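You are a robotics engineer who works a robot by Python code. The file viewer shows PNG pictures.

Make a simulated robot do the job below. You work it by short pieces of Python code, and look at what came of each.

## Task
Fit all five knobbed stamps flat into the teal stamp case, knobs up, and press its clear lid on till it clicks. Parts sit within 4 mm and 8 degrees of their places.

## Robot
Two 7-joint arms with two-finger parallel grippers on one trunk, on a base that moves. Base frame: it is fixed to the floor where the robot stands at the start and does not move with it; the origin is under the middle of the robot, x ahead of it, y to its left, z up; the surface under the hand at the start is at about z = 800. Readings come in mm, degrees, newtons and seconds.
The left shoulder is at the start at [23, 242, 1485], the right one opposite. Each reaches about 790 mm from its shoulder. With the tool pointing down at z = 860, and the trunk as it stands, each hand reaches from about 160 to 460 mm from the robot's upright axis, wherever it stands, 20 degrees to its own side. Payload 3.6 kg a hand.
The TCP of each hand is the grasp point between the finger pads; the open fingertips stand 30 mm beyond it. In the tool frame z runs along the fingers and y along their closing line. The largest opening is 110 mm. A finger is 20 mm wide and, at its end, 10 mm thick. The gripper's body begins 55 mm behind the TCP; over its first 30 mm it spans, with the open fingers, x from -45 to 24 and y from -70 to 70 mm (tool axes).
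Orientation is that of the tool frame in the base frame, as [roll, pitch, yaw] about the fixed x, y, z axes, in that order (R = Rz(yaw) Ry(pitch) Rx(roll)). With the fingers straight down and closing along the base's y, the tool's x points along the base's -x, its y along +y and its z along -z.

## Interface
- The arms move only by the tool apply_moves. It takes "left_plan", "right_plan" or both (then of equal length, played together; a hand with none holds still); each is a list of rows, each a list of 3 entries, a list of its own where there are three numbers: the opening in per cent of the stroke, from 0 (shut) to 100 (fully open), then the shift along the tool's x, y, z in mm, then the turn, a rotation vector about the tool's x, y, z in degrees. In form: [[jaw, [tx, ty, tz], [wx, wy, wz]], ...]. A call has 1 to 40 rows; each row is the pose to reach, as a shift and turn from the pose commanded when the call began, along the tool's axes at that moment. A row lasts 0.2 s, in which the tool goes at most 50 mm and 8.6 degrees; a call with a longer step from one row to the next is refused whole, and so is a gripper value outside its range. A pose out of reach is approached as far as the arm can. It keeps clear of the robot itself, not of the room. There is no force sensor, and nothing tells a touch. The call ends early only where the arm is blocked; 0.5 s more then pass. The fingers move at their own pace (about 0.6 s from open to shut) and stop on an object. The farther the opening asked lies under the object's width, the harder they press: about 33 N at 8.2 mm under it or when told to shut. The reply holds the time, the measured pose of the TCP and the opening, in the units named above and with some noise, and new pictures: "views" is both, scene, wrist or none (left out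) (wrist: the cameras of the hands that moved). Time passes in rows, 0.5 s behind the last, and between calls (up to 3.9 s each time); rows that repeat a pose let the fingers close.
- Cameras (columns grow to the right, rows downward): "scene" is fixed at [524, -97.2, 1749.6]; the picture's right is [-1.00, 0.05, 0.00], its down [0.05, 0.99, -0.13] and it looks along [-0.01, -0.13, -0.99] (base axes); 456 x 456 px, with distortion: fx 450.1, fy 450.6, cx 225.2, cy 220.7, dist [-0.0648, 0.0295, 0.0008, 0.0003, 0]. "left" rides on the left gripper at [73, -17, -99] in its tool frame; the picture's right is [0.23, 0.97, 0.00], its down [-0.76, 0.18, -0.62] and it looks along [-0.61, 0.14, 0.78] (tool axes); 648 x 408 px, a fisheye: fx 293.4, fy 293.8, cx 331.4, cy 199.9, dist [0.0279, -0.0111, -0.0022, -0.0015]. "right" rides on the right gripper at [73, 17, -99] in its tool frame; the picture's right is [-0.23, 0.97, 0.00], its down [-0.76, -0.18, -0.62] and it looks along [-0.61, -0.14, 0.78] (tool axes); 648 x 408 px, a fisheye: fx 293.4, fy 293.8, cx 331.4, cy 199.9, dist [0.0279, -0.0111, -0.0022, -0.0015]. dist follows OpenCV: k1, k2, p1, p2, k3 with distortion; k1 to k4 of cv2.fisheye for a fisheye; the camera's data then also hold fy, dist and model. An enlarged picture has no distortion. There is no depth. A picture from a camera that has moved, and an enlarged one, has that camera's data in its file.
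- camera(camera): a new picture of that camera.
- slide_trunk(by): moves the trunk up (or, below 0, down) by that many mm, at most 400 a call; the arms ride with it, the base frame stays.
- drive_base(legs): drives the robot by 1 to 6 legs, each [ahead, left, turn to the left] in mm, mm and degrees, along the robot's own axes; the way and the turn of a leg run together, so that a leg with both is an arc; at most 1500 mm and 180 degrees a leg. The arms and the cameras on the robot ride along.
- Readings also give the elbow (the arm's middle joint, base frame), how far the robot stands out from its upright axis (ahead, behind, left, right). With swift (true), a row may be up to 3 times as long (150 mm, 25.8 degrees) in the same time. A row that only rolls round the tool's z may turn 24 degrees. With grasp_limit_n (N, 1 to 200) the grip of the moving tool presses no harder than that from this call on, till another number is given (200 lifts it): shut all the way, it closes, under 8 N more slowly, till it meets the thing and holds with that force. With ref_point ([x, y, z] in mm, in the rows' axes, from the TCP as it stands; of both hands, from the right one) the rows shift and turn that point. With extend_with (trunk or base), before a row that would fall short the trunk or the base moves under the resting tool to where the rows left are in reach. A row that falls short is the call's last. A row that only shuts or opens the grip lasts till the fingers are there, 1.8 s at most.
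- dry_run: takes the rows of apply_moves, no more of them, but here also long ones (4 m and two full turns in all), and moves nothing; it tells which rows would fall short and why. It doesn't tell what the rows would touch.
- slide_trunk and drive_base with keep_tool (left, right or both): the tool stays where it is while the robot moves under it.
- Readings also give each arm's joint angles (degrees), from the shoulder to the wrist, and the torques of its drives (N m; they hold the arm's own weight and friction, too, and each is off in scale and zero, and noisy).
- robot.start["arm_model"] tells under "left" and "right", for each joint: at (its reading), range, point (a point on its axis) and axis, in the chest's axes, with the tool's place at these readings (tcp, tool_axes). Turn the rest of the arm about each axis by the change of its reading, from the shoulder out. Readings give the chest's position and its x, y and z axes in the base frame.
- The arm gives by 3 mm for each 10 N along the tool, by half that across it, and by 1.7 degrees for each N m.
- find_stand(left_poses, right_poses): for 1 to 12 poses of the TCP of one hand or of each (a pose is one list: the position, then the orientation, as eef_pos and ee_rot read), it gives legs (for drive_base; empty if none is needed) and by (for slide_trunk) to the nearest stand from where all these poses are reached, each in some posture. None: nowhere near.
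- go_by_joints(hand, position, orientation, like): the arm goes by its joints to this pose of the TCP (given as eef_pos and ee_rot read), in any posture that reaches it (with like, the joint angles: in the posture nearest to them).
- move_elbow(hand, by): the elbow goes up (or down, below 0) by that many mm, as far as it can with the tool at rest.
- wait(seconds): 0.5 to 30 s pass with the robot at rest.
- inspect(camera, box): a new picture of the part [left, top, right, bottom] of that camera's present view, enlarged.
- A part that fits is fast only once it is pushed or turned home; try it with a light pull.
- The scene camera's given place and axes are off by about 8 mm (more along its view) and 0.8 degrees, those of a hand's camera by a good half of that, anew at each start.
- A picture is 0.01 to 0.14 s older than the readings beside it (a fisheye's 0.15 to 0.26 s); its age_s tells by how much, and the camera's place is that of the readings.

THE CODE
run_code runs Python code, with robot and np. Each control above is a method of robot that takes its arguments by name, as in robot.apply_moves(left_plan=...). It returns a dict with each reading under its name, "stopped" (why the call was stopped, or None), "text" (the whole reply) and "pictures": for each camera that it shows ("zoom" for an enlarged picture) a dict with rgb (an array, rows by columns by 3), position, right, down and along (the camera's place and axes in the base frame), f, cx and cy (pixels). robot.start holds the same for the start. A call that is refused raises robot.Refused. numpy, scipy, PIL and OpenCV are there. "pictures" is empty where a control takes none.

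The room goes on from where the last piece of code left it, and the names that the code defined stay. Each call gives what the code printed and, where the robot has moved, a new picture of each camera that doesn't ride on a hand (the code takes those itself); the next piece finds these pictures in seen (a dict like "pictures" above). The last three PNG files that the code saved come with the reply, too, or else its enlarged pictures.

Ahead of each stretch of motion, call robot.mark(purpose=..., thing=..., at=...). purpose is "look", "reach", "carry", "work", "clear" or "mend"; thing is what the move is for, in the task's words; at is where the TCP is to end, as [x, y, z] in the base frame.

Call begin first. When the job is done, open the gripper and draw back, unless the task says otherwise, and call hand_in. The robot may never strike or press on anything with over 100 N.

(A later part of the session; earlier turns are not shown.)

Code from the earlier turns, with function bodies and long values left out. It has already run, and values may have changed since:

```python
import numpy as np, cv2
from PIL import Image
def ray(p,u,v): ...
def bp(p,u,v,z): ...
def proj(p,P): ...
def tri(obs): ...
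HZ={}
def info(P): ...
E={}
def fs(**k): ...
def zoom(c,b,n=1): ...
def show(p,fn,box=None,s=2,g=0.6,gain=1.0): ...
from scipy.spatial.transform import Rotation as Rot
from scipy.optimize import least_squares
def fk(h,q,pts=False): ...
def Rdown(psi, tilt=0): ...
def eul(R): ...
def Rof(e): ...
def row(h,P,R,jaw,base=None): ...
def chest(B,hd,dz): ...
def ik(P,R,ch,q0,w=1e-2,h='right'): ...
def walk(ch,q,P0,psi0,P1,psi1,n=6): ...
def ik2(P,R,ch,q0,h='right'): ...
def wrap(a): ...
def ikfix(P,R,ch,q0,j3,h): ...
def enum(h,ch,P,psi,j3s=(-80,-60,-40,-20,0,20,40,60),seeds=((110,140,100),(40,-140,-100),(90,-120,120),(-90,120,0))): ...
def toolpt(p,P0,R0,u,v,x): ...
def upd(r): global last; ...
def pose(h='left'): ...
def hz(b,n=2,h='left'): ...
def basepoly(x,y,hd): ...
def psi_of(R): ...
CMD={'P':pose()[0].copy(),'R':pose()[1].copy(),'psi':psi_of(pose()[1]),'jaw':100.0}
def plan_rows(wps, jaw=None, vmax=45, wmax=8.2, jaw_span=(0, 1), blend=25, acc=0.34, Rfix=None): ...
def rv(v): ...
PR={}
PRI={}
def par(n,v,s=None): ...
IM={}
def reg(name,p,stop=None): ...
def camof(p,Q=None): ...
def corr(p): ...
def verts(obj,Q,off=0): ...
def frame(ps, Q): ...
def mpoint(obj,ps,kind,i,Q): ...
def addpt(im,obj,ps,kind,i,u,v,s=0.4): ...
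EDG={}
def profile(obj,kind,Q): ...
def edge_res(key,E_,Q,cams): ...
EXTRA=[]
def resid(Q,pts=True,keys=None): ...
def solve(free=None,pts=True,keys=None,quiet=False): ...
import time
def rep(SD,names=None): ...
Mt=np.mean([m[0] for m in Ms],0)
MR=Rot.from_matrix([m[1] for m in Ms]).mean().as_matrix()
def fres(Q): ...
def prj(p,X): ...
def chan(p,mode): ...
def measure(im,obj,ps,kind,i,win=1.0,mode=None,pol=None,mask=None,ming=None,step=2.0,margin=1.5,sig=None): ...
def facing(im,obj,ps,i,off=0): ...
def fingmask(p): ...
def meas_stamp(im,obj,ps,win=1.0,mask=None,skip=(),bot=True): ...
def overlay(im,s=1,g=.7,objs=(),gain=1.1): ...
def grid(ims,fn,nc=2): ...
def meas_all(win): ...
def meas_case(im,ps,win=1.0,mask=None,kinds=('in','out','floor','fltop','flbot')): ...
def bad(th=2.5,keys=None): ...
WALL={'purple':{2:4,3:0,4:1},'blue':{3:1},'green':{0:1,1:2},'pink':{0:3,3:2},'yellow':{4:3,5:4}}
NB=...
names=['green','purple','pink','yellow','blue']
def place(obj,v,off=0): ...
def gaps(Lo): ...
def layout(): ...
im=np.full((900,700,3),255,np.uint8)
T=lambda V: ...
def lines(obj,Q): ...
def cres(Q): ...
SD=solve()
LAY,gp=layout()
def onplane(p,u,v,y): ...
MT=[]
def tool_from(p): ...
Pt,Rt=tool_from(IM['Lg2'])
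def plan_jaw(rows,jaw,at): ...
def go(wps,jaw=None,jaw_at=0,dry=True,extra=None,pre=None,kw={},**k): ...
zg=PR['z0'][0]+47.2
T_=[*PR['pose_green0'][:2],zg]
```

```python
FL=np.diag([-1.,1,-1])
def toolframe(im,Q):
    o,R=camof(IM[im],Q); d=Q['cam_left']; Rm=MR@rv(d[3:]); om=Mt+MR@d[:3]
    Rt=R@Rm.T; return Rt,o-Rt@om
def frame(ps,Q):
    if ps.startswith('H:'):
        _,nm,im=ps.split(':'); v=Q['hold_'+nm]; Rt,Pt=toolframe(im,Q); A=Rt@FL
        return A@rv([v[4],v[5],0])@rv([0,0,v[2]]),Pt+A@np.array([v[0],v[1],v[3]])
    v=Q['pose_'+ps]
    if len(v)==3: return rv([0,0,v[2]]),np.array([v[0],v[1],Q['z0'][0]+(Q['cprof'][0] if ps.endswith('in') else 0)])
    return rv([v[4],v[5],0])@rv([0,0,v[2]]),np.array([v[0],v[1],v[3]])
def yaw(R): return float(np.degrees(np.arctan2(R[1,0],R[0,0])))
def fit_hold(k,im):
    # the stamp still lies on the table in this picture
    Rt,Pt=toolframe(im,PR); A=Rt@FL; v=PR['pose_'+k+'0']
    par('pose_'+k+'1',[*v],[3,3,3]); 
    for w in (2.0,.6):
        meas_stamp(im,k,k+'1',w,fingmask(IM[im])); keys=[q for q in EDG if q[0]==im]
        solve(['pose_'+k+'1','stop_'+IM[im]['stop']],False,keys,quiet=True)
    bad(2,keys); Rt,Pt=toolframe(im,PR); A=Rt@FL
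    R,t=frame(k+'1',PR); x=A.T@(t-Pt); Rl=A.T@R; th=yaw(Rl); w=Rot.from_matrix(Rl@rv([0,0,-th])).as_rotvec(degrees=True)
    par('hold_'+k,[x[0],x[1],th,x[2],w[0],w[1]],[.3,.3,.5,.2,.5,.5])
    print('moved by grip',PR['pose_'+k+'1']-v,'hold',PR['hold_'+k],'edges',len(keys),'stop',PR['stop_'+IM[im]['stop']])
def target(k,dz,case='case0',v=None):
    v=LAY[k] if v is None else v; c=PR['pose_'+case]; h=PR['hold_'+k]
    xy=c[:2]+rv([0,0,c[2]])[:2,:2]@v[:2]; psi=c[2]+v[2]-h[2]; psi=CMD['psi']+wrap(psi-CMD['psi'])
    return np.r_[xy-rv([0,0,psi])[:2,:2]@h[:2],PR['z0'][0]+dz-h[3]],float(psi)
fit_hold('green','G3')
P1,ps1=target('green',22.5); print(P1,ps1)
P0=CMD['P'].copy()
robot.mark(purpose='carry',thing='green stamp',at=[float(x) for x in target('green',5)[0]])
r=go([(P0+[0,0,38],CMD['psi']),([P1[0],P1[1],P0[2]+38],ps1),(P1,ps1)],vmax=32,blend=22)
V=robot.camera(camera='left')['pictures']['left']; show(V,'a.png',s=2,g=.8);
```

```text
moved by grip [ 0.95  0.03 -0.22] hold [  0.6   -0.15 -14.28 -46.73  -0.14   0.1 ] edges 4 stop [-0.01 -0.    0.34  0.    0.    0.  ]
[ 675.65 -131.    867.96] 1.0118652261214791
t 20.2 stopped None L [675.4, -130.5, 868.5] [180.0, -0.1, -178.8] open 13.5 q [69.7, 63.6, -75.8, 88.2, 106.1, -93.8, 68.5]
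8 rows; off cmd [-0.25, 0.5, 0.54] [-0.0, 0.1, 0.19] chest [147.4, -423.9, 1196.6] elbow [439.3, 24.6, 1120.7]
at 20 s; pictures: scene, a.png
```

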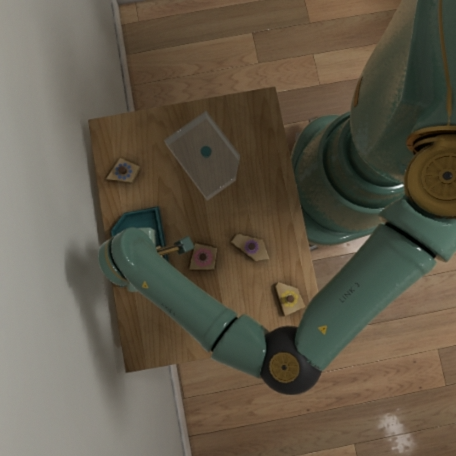

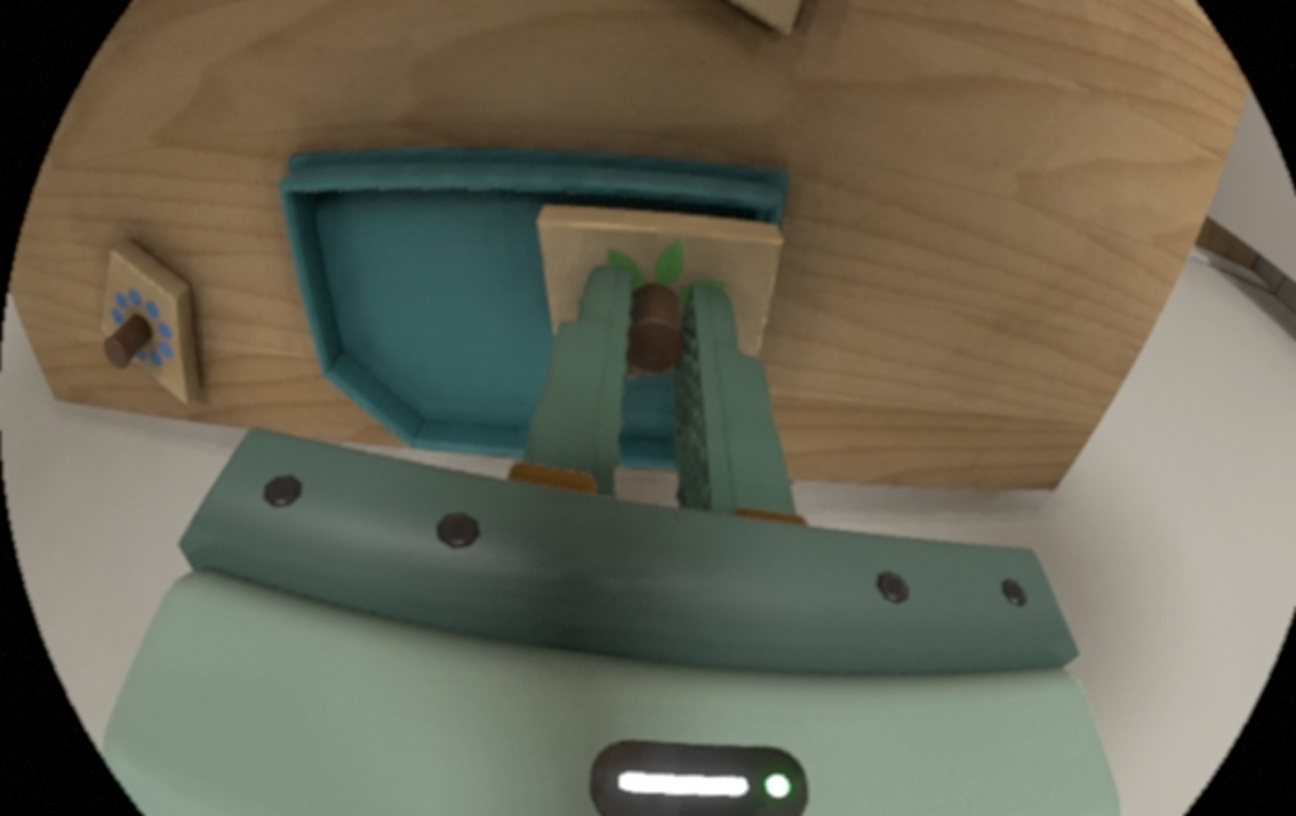

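```python
def prism(im,obj,ps,knob=True,body=True):
    p=IM[im]; R,t=frame(ps,PR); m=np.zeros(p['rgb'].shape[:2],np.uint8); V=verts(obj,PR); sets=[]
    if body: sets.append(np.vstack([np.c_[V,np.full(len(V),z)] for z in (2.,14.2)]))
    a=np.linspace(0,6.3,24); Cc=np.c_[7.3*np.cos(a),7.3*np.sin(a)]
    if knob: sets.append(np.vstack([np.c_[Cc,np.full(24,z)] for z in (14.,32.)]))
    for X in sets:
        uv,dep=prj(p,X@R.T+t)
        if dep.min()>1: cv2.fillConvexPoly(m,cv2.convexHull(np.clip(np.round(uv),-5000,5000).astype(np.int32)),1)
    return cv2.dilate(m,np.ones((5,5)))>0
def handmask(im):
    # the gripper's body and fingers, from their known shape
    p=IM[im]; Rt,Pt=toolframe(im,PR); m=np.zeros(p['rgb'].shape[:2],np.uint8); h=p['open']/2
    bx=[((-26,25),(-56,56),(-75,-53.5))]
    for s in (1,-1): bx+=[((-10.5,10.5),(s*(h-.3),s*(h+11)),(0,30.5)),((-11.5,11.5),(s*(h-.3),s*(h+14.5)),(-45,2)),((-13,13),(s*(h-.3),s*(h+17)),(-55,-40))]
    for b in bx:
        X=np.array([[x,y,z] for x in b[0] for y in b[1] for z in b[2]],float); uv,dep=prj(p,X@Rt.T+Pt)
        cv2.fillConvexPoly(m,cv2.convexHull(np.clip(np.round(uv),-20000,20000).astype(np.int32)),1)
    return cv2.dilate(m,np.ones((5,5)))>0
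def fishbox(X,pad=8):
    V=robot.camera(camera='left')['pictures']['left']; V['hand']='left'; V['pose']=pose(); reg('_v',V,None)
    uv=proj(corr(V),X); lo=uv.min(0)-pad; hi=uv.max(0)+pad
    return [max(0,lo[0]),max(0,lo[1]),min(648,hi[0]),min(408,hi[1])]
NST=[3]
def shots(bxs,n=2):
    NST[0]+=1; st='L%d'%NST[0]; out=[]
    for j,b in enumerate(bxs):
        nm='%s_%d'%(st,j); reg(nm,hz(b,n),st); out.append(nm)
    MT.append((pose(),IM[out[0]]['position'],IM[out[0]]['Rn']))
    return st,out
def rel(ps,case,Q=None):
    Q=Q or PR; R,t=frame(ps,Q); Rc,tc=frame(case,Q); x=Rc.T@(t-tc); Rl=Rc.T@R; th=yaw(Rl)
    return np.array([x[0],x[1],th]),x[2],Rot.from_matrix(Rl@rv([0,0,-th])).as_rotvec(degrees=True)[:2]
st,ims=shots([[260,65,410,215],[130,65,280,215],[150,120,290,250],[290,170,380,250]])
r_=hz([40,105,115,215],2); reg('L4_b',r_,st)
def meas_view(ims,held,placed,case,win):
    for im in ims:
        hm=handmask(im)|fingmask(IM[im]); m=hm.copy()
        if held:
            meas_stamp(im,held,'H:%s:%s'%(held,im),win,hm|prism(im,held,'H:%s:%s'%(held,im),body=False)); m|=prism(im,held,'H:%s:%s'%(held,im))
        for k,ps in placed: m|=prism(im,k,ps)
        meas_case(im,case,win,m)
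for w in (1.5,.6):
    meas_view(ims,'green',[],'case0',w); keys=[q for q in EDG if q[0] in ims]
    SD=solve(['hold_green','stop_'+st],False,keys)
rep(SD); bad(2,keys); print(rel('H:green:'+ims[0],'case0'),LAY['green'])
grid([overlay(k) for k in ims],'a.png')
o=corr(IM['Eall']) if 'Eall' in IM else None
Sc=dict(seen['scene']); reg('_s',Sc); print('wrist bulge',[bp(corr(Sc),98,255,z) for z in (1040,1060,1080)])
```

```text
it 2 chi2 12.0 n 40
it 1 chi2 11.5 n 42
hold_green [  0.62  -0.18 -14.25 -46.87  -0.19   0.05] +- [0.09 0.07 0.17 0.12 0.42 0.33]
stop_L4 [ 0.25  0.61 -0.38  0.06 -0.01  0.01] +- [0.09 0.17 0.18 0.06 0.06 0.05]
(array([-25.43,  39.05, -22.08]), np.float64(22.38035836694951), array([-0.08,  0.12])) [-25.65  39.23 -22.26]
wrist bulge [array([ 729.26, -135.61, 1040.  ]), array([ 723.54, -134.36, 1060.  ]), array([ 717.83, -133.11, 1080.  ])]
at 20 s; pictures: a.png
```

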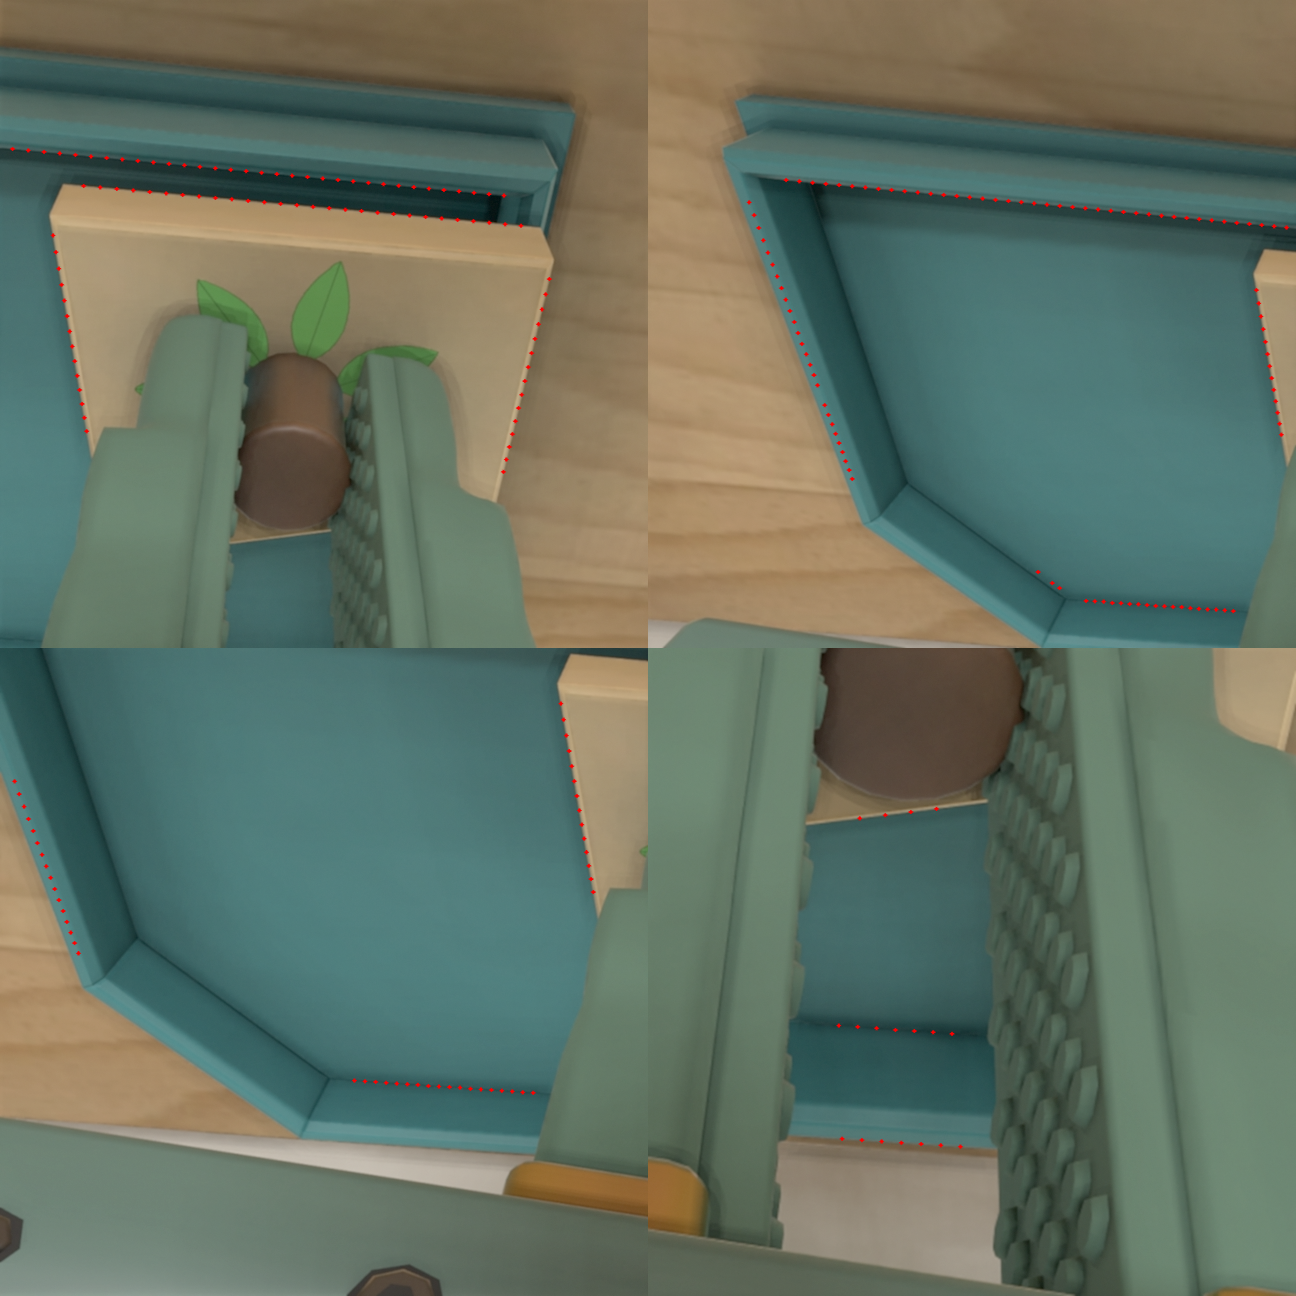

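```python
PR['stop_'+st][:]=0
def cobj(ps):
    zf,zr,w,fo,c,ft=PR['cprof']; return [('case',ps,0,zf,(255,255,0)),('case',ps,w-c,zr,(255,0,255)),('case',ps,fo,0,(0,0,255)),('case',ps,0,zr-c,(255,255,255))]
grid([overlay(k,objs=cobj('case0')) for k in ims[:2]]+[overlay('L4_b',objs=[('blue','blue0',0,13.2,(255,255,0))])],'a.png')
S4=zoom('scene',[104,200,180,276],3); reg('S4',S4); grid([overlay('S4',2,objs=cobj('case0'))],'b.png',1)
```

```text
at 20 s; pictures: a.png, b.png
```

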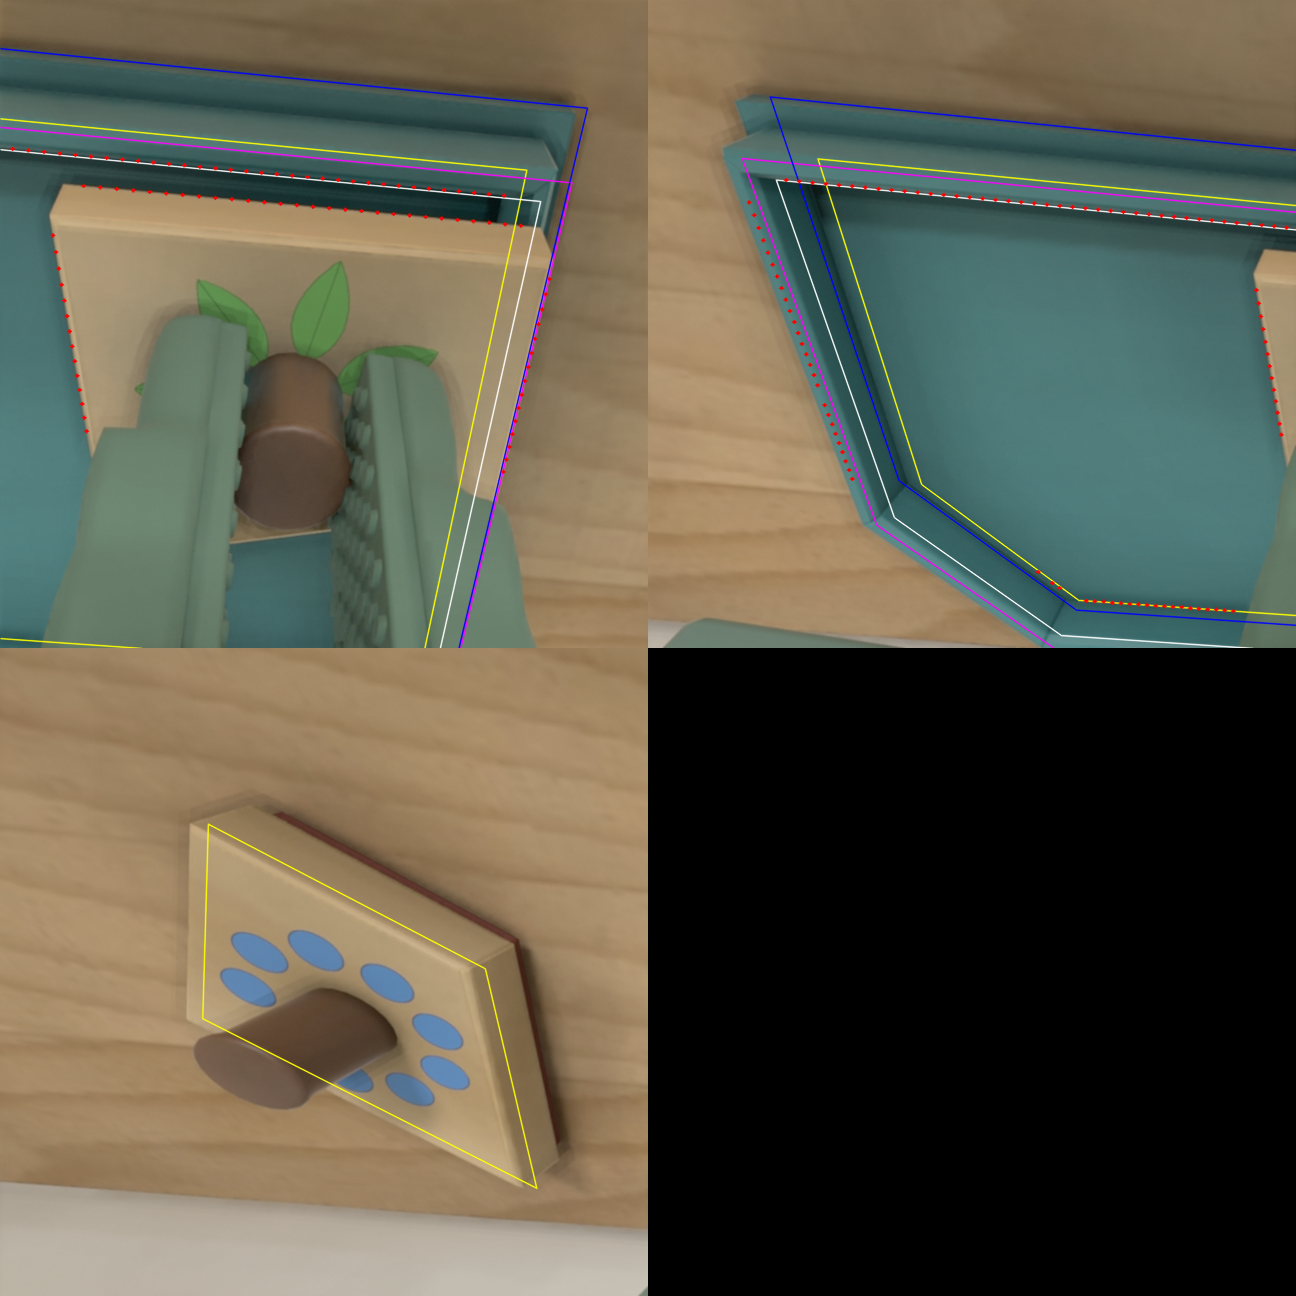

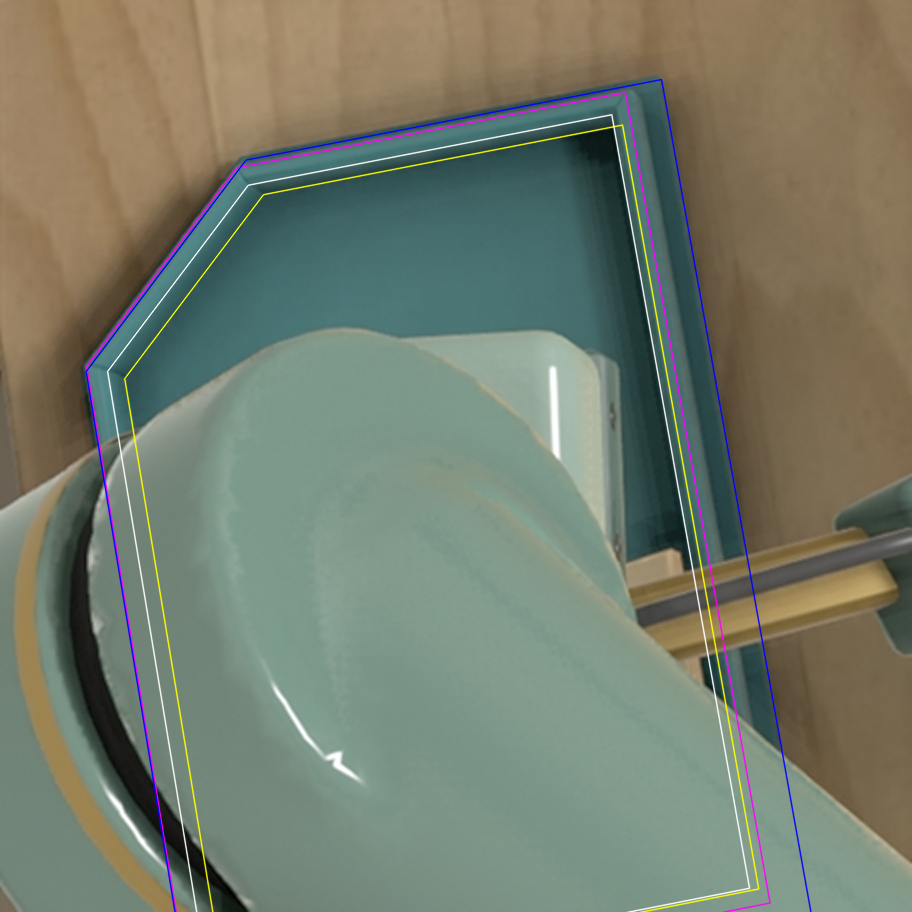

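```python
SS=np.array([1.5,1.5,1.0,.2,.2,.25])
for n in PR:
    if n.startswith('stop_'): PRI[n]=(np.zeros(6),SS)
_reg=reg
def reg(name,p,stop=None):
    _reg(name,p,stop)
    if stop: PRI['stop_'+stop]=(np.zeros(6),SS)
def coarse_case(im,ps,win,mask):
    for i in range(5):
        for kd in ('in','out','floor','fltop','flbot'): EDG.pop((im,'case',ps,kd,i),None)
        fc=facing(im,'case',ps,i); zf,zr,w,fo,c,ft=PR['cprof']
        if fc<-(fo-w)/(zr-c-ft)-.08: measure(im,'case',ps,'out',i,win,'teal',-1,mask,ming=2.5,sig=.3)
        if -.27<fc<0.0: measure(im,'case',ps,'fltop',i,win,'teal',-1,mask,ming=2,sig=.3)
        if fc>0.0: measure(im,'case',ps,'flbot',i,win,'teal',-1,mask,ming=1,sig=.3)
def meas_view(ims,held,placed,case,win):
    for im in ims:
        hm=handmask(im); m=hm.copy()
        if held:
            meas_stamp(im,held,'H:%s:%s'%(held,im),min(win,1.5),hm|prism(im,held,'H:%s:%s'%(held,im),body=False)); m|=prism(im,held,'H:%s:%s'%(held,im))
        for k,ps in placed: m|=prism(im,k,ps)
        (coarse_case if win>2 else meas_case)(im,case,win,m)
for w in (4,1.0,.6):
    meas_view(ims,'green',[],'case0',w); keys=[q for q in EDG if q[0] in ims]
    SD=solve(['hold_green','stop_'+st],False,keys)
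rep(SD); bad(2,keys); print(rel('H:green:'+ims[0],'case0'),LAY['green'])
meas_stamp('L4_b','blue','blue0',1.0,prism('L4_b','blue','blue0',body=False),bot=False)
t0=time.time(); SD=solve(); print(time.time()-t0)
rep(SD,[n for n in SD if not n.startswith(('ang','dist'))]); bad()
LAY,gp=layout(); print(gp); print(rel('H:green:'+ims[0],'case0'),LAY['green'])
print('picture tool',tool_from(IM[ims[0]])[0],'reading',pose()[0],'cmd',CMD['P'])
grid([overlay(k) for k in ims],'a.png')
```

```text
it 3 chi2 5.2 n 38
it 3 chi2 31.7 n 56
it 0 chi2 32.0 n 58
hold_green [  0.62  -0.18 -14.25 -46.87  -0.19   0.05] +- [0.09 0.07 0.17 0.12 0.42 0.33]
stop_L4 [-0.01  2.46 -0.44  0.1  -0.01  0.01] +- [0.09 0.2  0.19 0.09 0.08 0.07]
('L4_1', 'case', 'case0', 'out', 0) [-0.39 -0.35]
('L4_2', 'case', 'case0', 'out', 0) [-0.39 -0.37]
(array([-25.4 ,  40.96, -22.09]), np.float64(22.31972635605075), array([-0.04,  0.12])) [-25.65  39.23 -22.26]
it 3 chi2 72.7 n 610
22.580922603607178
cam_scene [  3.24   7.25 -11.47   0.09  -0.42  -0.52] +- [2.72 2.93 2.37 0.18 0.16 0.15]
cam_left [ 0.94  1.7  -0.71  0.01 -0.03  0.06] +- [0.37 0.39 0.51 0.12 0.13 0.11]
cam_right [-1.25 -1.46 -6.54 -0.17 -0.13 -0.11] +- [1.7  1.54 1.65 0.18 0.21 0.22]
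stop_L0 [ 0.28  0.1  -0.32  0.07 -0.1   0.02] +- [0.89 0.88 0.72 0.11 0.12 0.12]
stop_R0 [-0.91 -0.11  0.22 -0.05 -0.05  0.01] +- [1.38 1.37 0.97 0.18 0.18 0.22]
stop_L1 [ 1.05 -0.32 -0.54  0.    0.03  0.  ] +- [0.89 0.89 0.59 0.18 0.18 0.18]
stop_R1 [0. 0. 0. 0. 0. 0.] +- [1.5  1.5  1.   0.2  0.2  0.25]
stop_L2 [ 0.01 -1.47  0.2  -0.09  0.1   0.05] +- [0.81 0.81 0.49 0.11 0.11 0.12]
z0 [799.18] +- [0.59]
zs [13.13] +- [0.25]
zb [3.03] +- [0.26]
zk [31.43] +- [0.35]
rk [7.4] +- [1.]
pose_blue0 [ 737.68 -330.82    0.  ] +- [1.3  1.28 0.  ]
pose_pink0 [ 571.25 -138.08    0.  ] +- [0.86 0.81 0.  ]
pose_purple0 [ 468.73 -156.12    0.  ] +- [0.83 0.81 0.  ]
pose_yellow0 [394.95 -45.32   0.  ] +- [0.81 0.8  0.  ]
pose_green0 [609.     0.92  -0.  ] +- [0.86 0.82 0.  ]
pose_case0 [ 707.2  -167.58    8.78] +- [1.05 0.98 0.15]
cdim [ 96.03 140.11  29.9   28.06] +- [0.35 0.46 0.18 0.17]
cprof [ 4.86 18.6   4.    7.67  1.24  3.47] +- [0.25 0.34 0.21 0.1  0.32 0.77]
fing [ 9.61 30.06  0.64] +- [0.14 0.39 0.19]
stop_L3 [-0.18 -0.01  0.67 -0.    0.01  0.  ] +- [1.34 1.34 0.54 0.2  0.19 0.25]
pose_green1 [609.66   2.31  -0.2 ] +- [1.36 1.35 0.35]
hold_green [  0.59  -0.16 -14.24 -46.73  -0.16   0.05] +- [0.22 0.15 0.22 0.19 0.44 0.35]
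stop_L4 [-0.4   1.11 -0.23 -0.01 -0.06 -0.07] +- [0.92 0.92 0.55 0.12 0.13 0.13]
[0.67 1.1 ]
(array([-25.38,  41.12, -21.94]), np.float64(22.219569152976305), array([-0.12,  0.09])) [-25.65  39.27 -22.08]
picture tool [ 675.68 -131.8   868.37] reading [ 675.4 -130.5  868.5] cmd [ 675.65 -131.    867.96]
at 20 s; pictures: a.png
```

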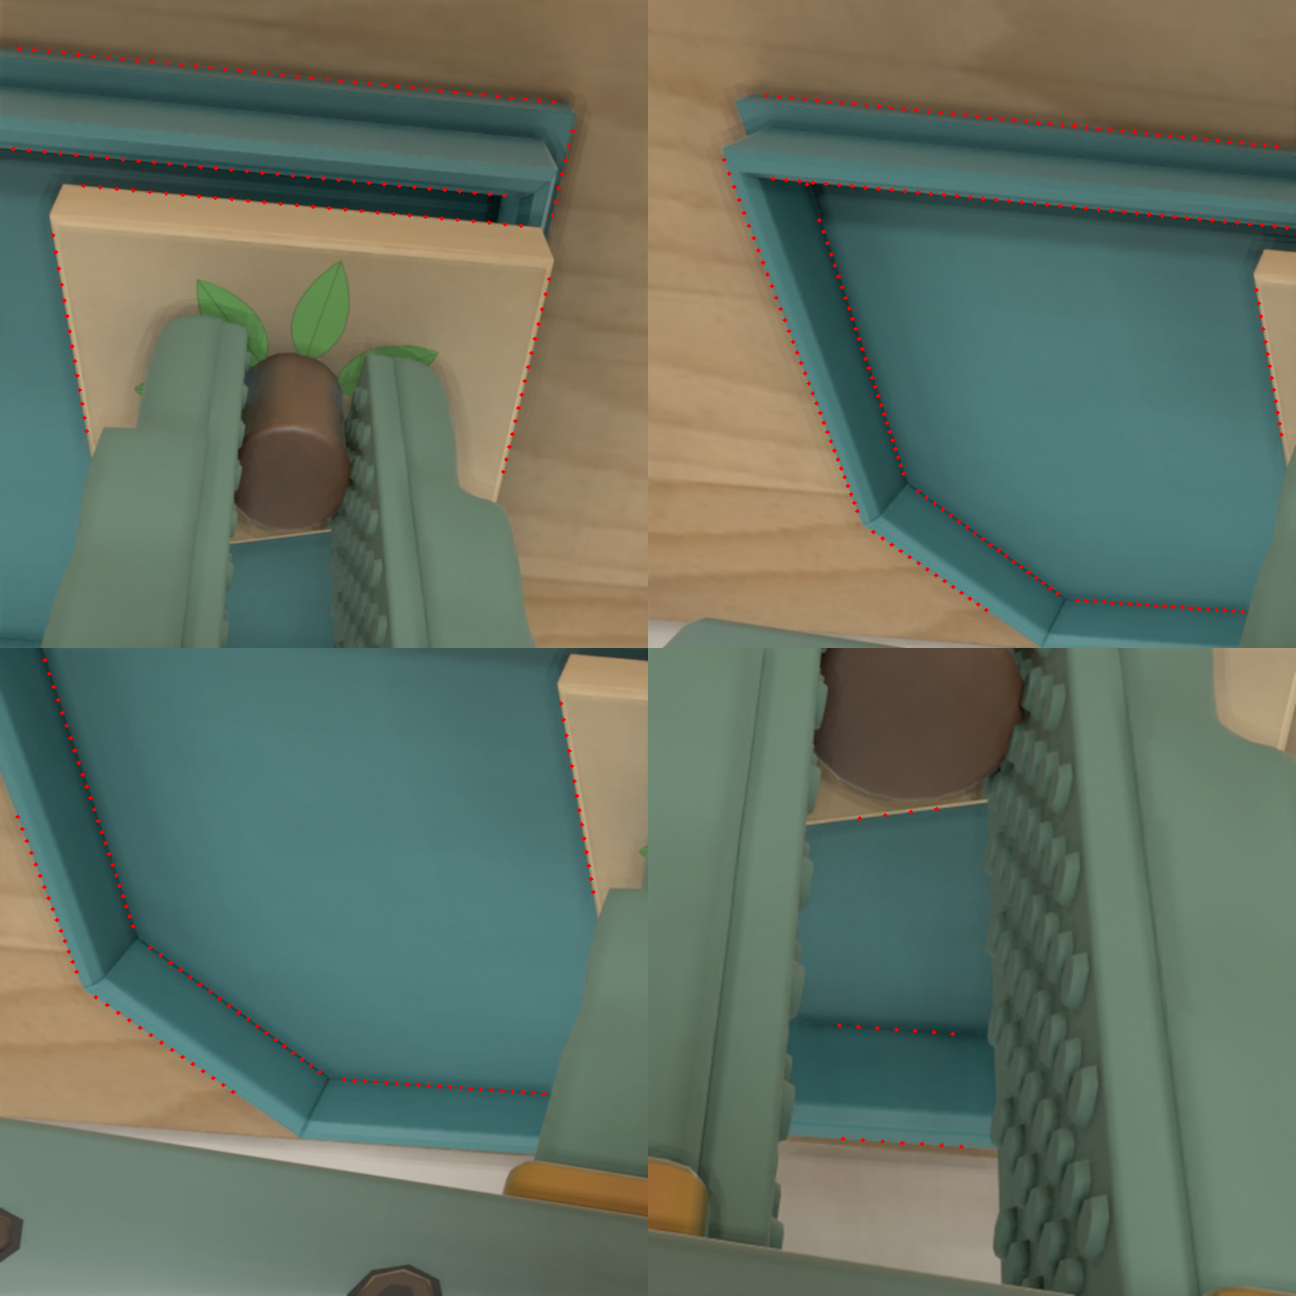

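```python
CASE='case0'
def correction(k,im,goal,z):
    v,h,tl=rel('H:%s:%s'%(k,im),CASE); c=PR['pose_'+CASE]
    d=rv([0,0,c[2]])@np.r_[goal[:2]-v[:2],z-h]; return d,float(wrap(goal[2]-v[2]))
def look(k,placed,bxs,first=4):
    st,ims=shots(bxs)
    for w in (first,1.0,.6):
        meas_view(ims,k,placed,CASE,w); keys=[q for q in EDG if q[0] in ims]
        SD=solve((['hold_'+k] if k else [])+['stop_'+st],False,keys,quiet=True)
    bad(2.5,keys); print(st,'edges',len(keys),'stop',PR['stop_'+st],SD['stop_'+st][:3],'pic tool',tool_from(IM[ims[0]])[0]-CMD['P'])
    if k:
        v,h,tl=rel('H:%s:%s'%(k,ims[0]),CASE); print('hold',PR['hold_'+k],'\nat',v,'h',round(h,2),'tilt',tl,'off',v-LAY[k])
        Lo={k:v}; Lo.update({a:rel(ps,CASE)[0] for a,ps in placed}); print({q:g.round(2).tolist() for q,g in gaps(Lo).items() if k in q})
    grid([overlay(i) for i in ims],'a.png')
    return st,ims
d,dp=correction('green',ims[0],LAY['green'],19.6); print(d,dp)
r=go([(CMD['P']+d,CMD['psi']+dp)],vmax=6)
BG=[[260,65,410,215],[130,65,280,215],[150,120,290,250],[290,170,380,250]]
st,ims=look('green',[],BG)
```

```text
[ 0.01 -1.87 -2.62] -0.13374538325669505
t 20.9 stopped None L [675.7, -132.0, 864.8] [180.0, -0.1, -178.8] open 13.5 q [69.5, 63.2, -75.8, 87.9, 105.8, -93.5, 68.5]
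2 rows; off cmd [0.04, 0.87, -0.54] [-0.0, 0.1, 0.32] chest [147.5, -423.8, 1196.6] elbow [441.5, 24.5, 1122.2]
L5 edges 23 stop [ 0.01  0.03  0.55  0.09 -0.11 -0.08] [0.08 0.2  0.19] pic tool [ 0.04  0.67 -0.03]
hold [  0.59  -0.16 -14.25 -46.74  -0.17   0.05] 
at [-25.15  39.62 -21.87] h 19.94 tilt [-0.09  0.05] off [0.51 0.35 0.2 ]
{('green', 'wall1'): [1.24, 1.06], ('green', 'wall2'): [0.42, 0.31]}
at 21 s; pictures: scene, a.png
```

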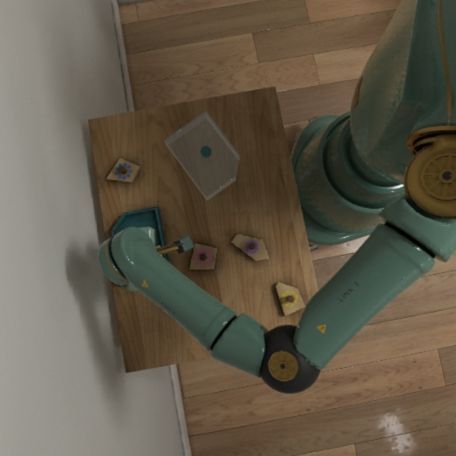

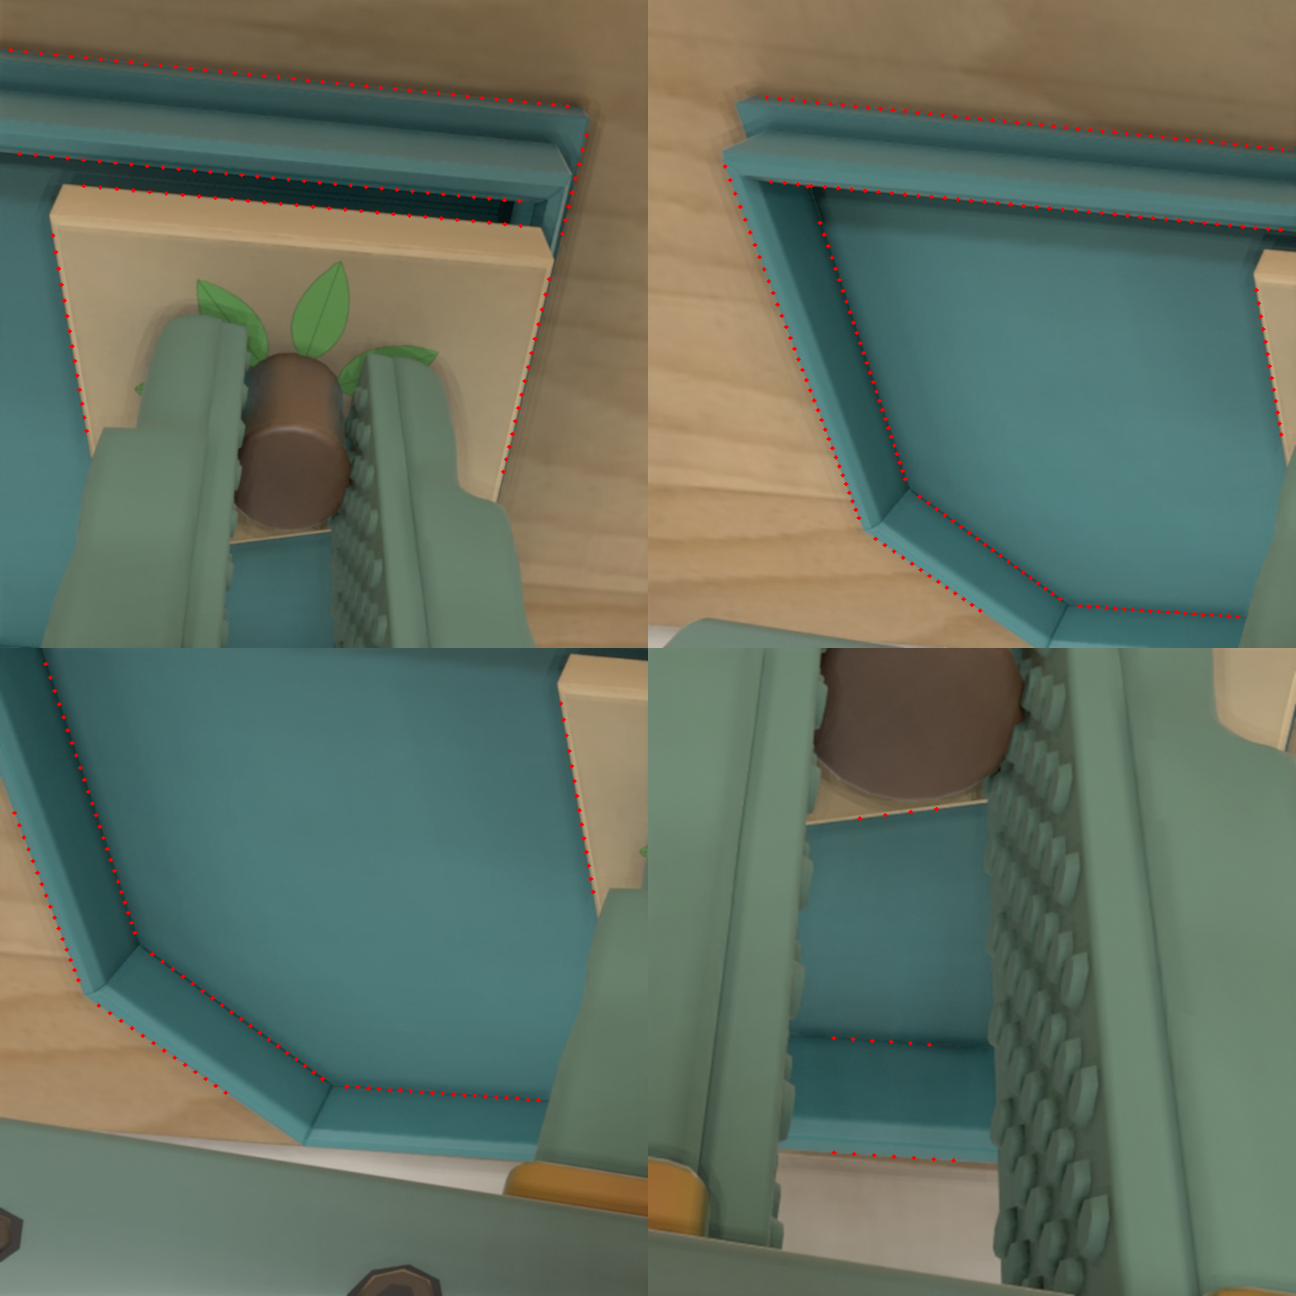

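```python
g1=LAY['green']+[0.3,0.0,0]; g2=LAY['green']+[-0.25,0.15,0]
d1,dp1=correction('green',ims[0],g1,14); d2,dp2=correction('green',ims[0],g2,4.8)
r=go([(CMD['P']+d1,CMD['psi']+dp1),(CMD['P']+d2,CMD['psi']+dp2)],vmax=6,blend=2)
st,ims=look('green',[],BG)
```

```text
t 22.2 stopped None L [675.3, -132.6, 850.5] [179.9, -0.1, -178.8] open 13.5 q [67.8, 62.3, -76.0, 86.5, 104.0, -91.2, 67.3]
5 rows; off cmd [0.36, 0.58, 0.3] [0.1, 0.1, 0.52] chest [146.9, -423.9, 1196.7] elbow [443.6, 21.0, 1114.0]
L6 edges 17 stop [ 0.1  -0.57 -0.05  0.05 -0.09  0.02] [0.11 0.2  0.18] pic tool [-0.09  0.65  0.95]
hold [  0.58  -0.14 -14.24 -46.69  -0.14   0.17] 
at [-26.04  38.86 -21.87] h 5.22 tilt [-0.03  0.17] off [-0.38 -0.41  0.21]
{('green', 'wall1'): [0.35, 0.17], ('green', 'wall2'): [1.19, 1.08]}
at 22 s; pictures: scene, a.png
```

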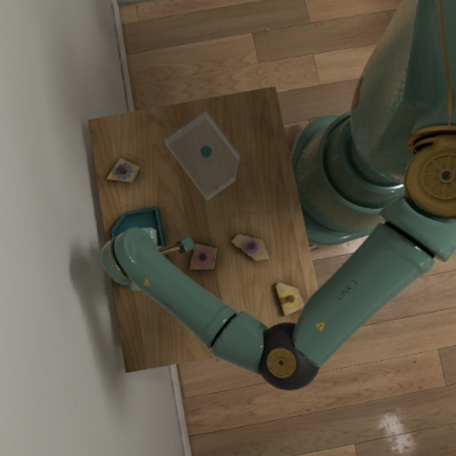

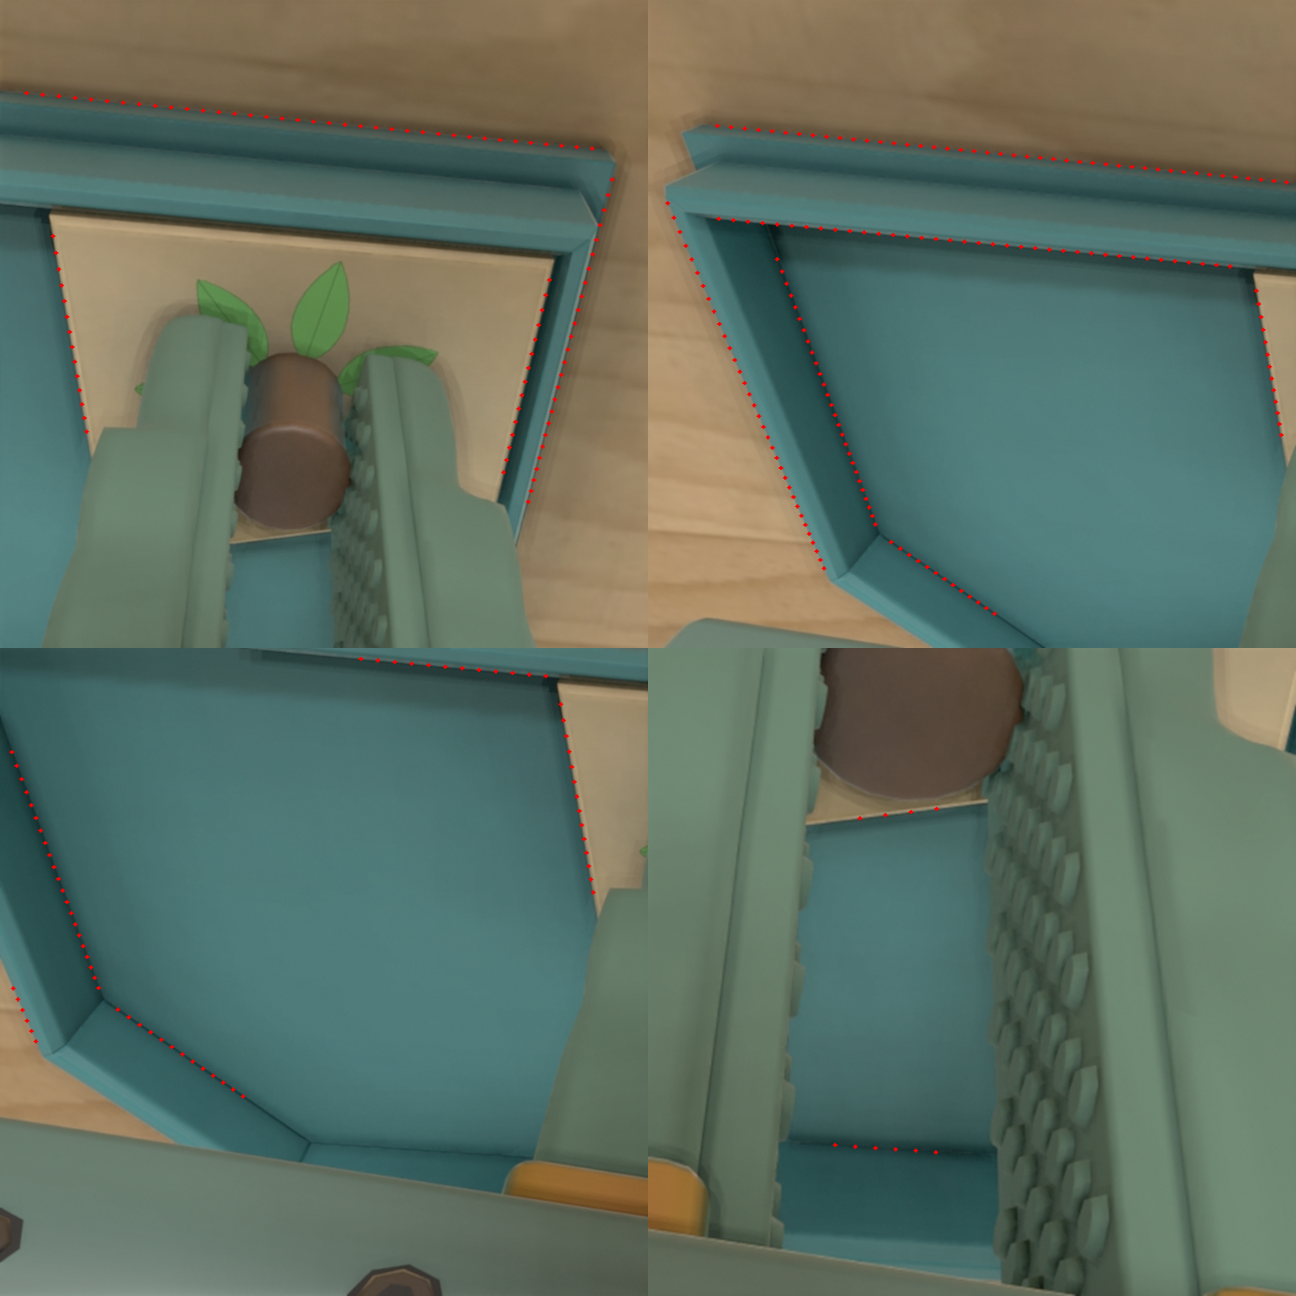

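```python
d,dp=correction('green',ims[0],LAY['green']+[-0.35,0.5,0],4.9)
r=go([(CMD['P']+d,CMD['psi']+dp)],vmax=6)
st,ims=look('green',[],BG,first=1.5)
```

```text
t 22.7 stopped None L [675.4, -132.4, 850.6] [180.0, 0.0, -179.3] open 13.5 q [67.8, 62.5, -75.9, 86.8, 104.0, -91.1, 66.8]
1 rows; off cmd [0.56, -0.13, 0.72] [0.0, 0.0, 0.23] chest [147.5, -423.8, 1196.5] elbow [440.5, 23.5, 1117.0]
L7 edges 17 stop [ 0.11 -0.47 -0.31  0.14 -0.05  0.24] [0.11 0.2  0.18] pic tool [ 0.22 -0.21  1.04]
hold [  0.59  -0.13 -14.24 -46.7   -0.15   0.17] 
at [-25.76  38.98 -22.21] h 4.73 tilt [-0.03  0.13] off [-0.11 -0.29 -0.13]
{('green', 'wall1'): [0.45, 0.62], ('green', 'wall2'): [0.94, 1.05]}
at 23 s; pictures: scene, a.png
```

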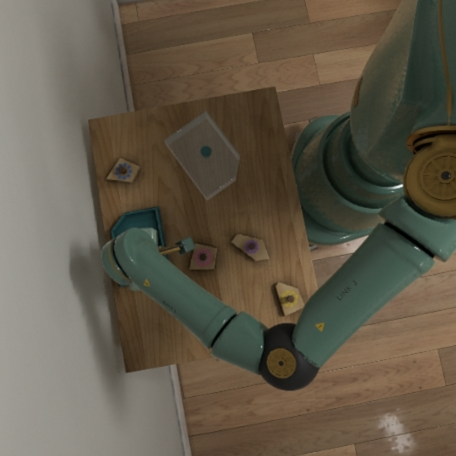

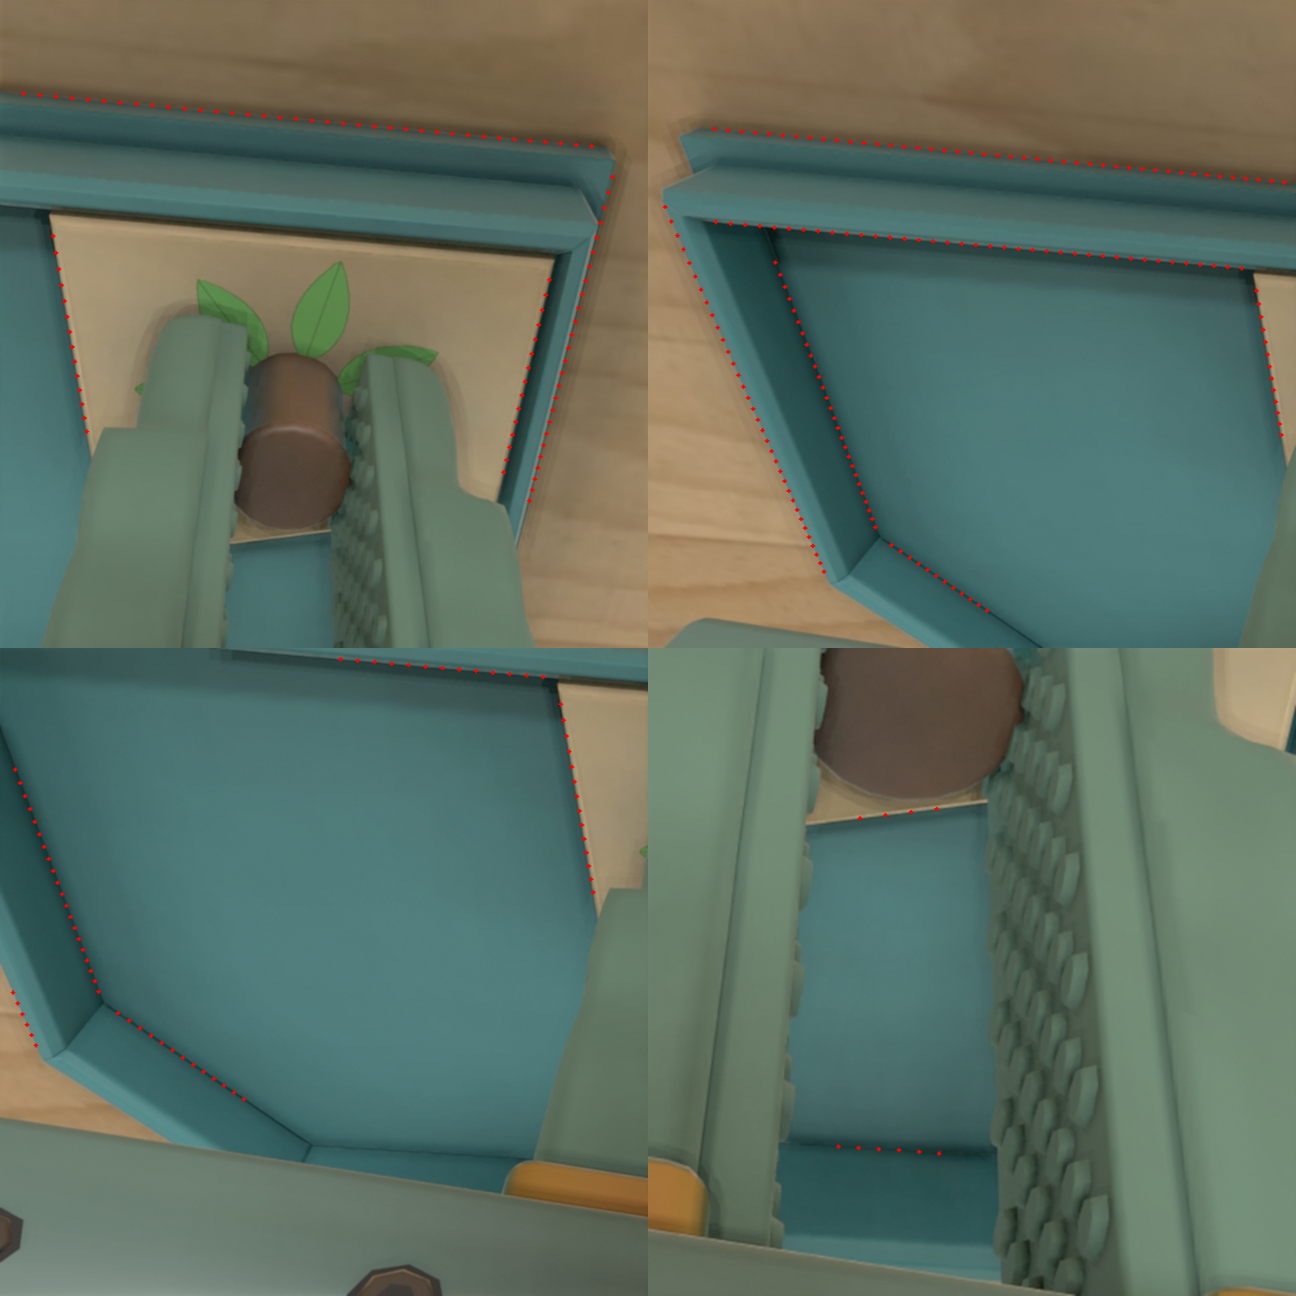

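```python
def record(k,im):
    R,t=frame('H:%s:%s'%(k,im),PR); par('pose_'+k+'in',[t[0],t[1],yaw(R)],[3,3,3]); PLACED.append((k,k+'in'))
PLACED=[]; record('green',ims[0])
def release(k,up=36,jaw=28):
    robot.mark(purpose='clear',thing=k+' stamp',at=[float(x) for x in CMD['P']+[0,0,up]])
    return go([(CMD['P']+[0,0,up],CMD['psi'])],pre=jaw,vmax=30)
r=release('green')
v=PR['pose_purple0']
robot.mark(purpose='reach',thing='purple stamp',at=[float(v[0]),float(v[1]),846.])
r=go([([v[0],v[1],882],22)],jaw=42)
def look_pick(k,ps=None):
    ps=ps or k+'0'; R,t=frame(ps,PR); V=verts(k,PR); X=np.vstack([np.c_[V,np.full(len(V),z)] for z in (0,14)]+[[[0,0,32]]])@R.T+t
    st,ims=shots([fishbox(X,10)]); im=ims[0]
    for w in (3,1,.6):
        meas_stamp(im,k,ps,w,handmask(im)|prism(im,k,ps,body=False)); keys=[q for q in EDG if q[0]==im]
        solve(['stop_'+st],False,keys,quiet=True)
    bad(2.5,keys); Rt,Pt=toolframe(im,PR); print(st,len(keys),'stop',PR['stop_'+st],'tool true - cmd',Pt-CMD['P'],'knob - tool',np.r_[PR['pose_'+ps][:2],PR['z0']]-Pt)
    grid([overlay(im,2)],'a.png',1)
    return im,Pt
im,Pt=look_pick('purple')
```

```text
t 24.2 stopped None L [675.4, -130.7, 885.1] [180.0, 0.0, -179.3] open 30.6 q [71.2, 64.5, -75.1, 89.8, 107.9, -96.5, 69.6]
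4 rows; off cmd [0.56, 1.57, -0.78] [0.0, 0.0, 0.23] chest [147.4, -423.7, 1196.6] elbow [436.6, 29.8, 1128.9]
t 26.0 stopped None L [469.9, -156.0, 884.1] [-179.8, -0.2, -157.7] open 46.4 q [60.3, 85.6, -80.5, 137.5, 92.3, -87.2, 117.8]
7 rows; off cmd [1.17, 0.12, 2.1] [-0.26, 0.11, 0.3] chest [147.2, -423.8, 1196.6] elbow [351.8, 92.6, 1162.8]
L8 3 stop [ 1.86 -0.34  5.01  0.06  0.1  -0.56] tool true - cmd [ 2.96 -1.04  5.45] knob - tool [ -2.96   1.04 -88.27]
at 26 s; pictures: scene, a.png
```

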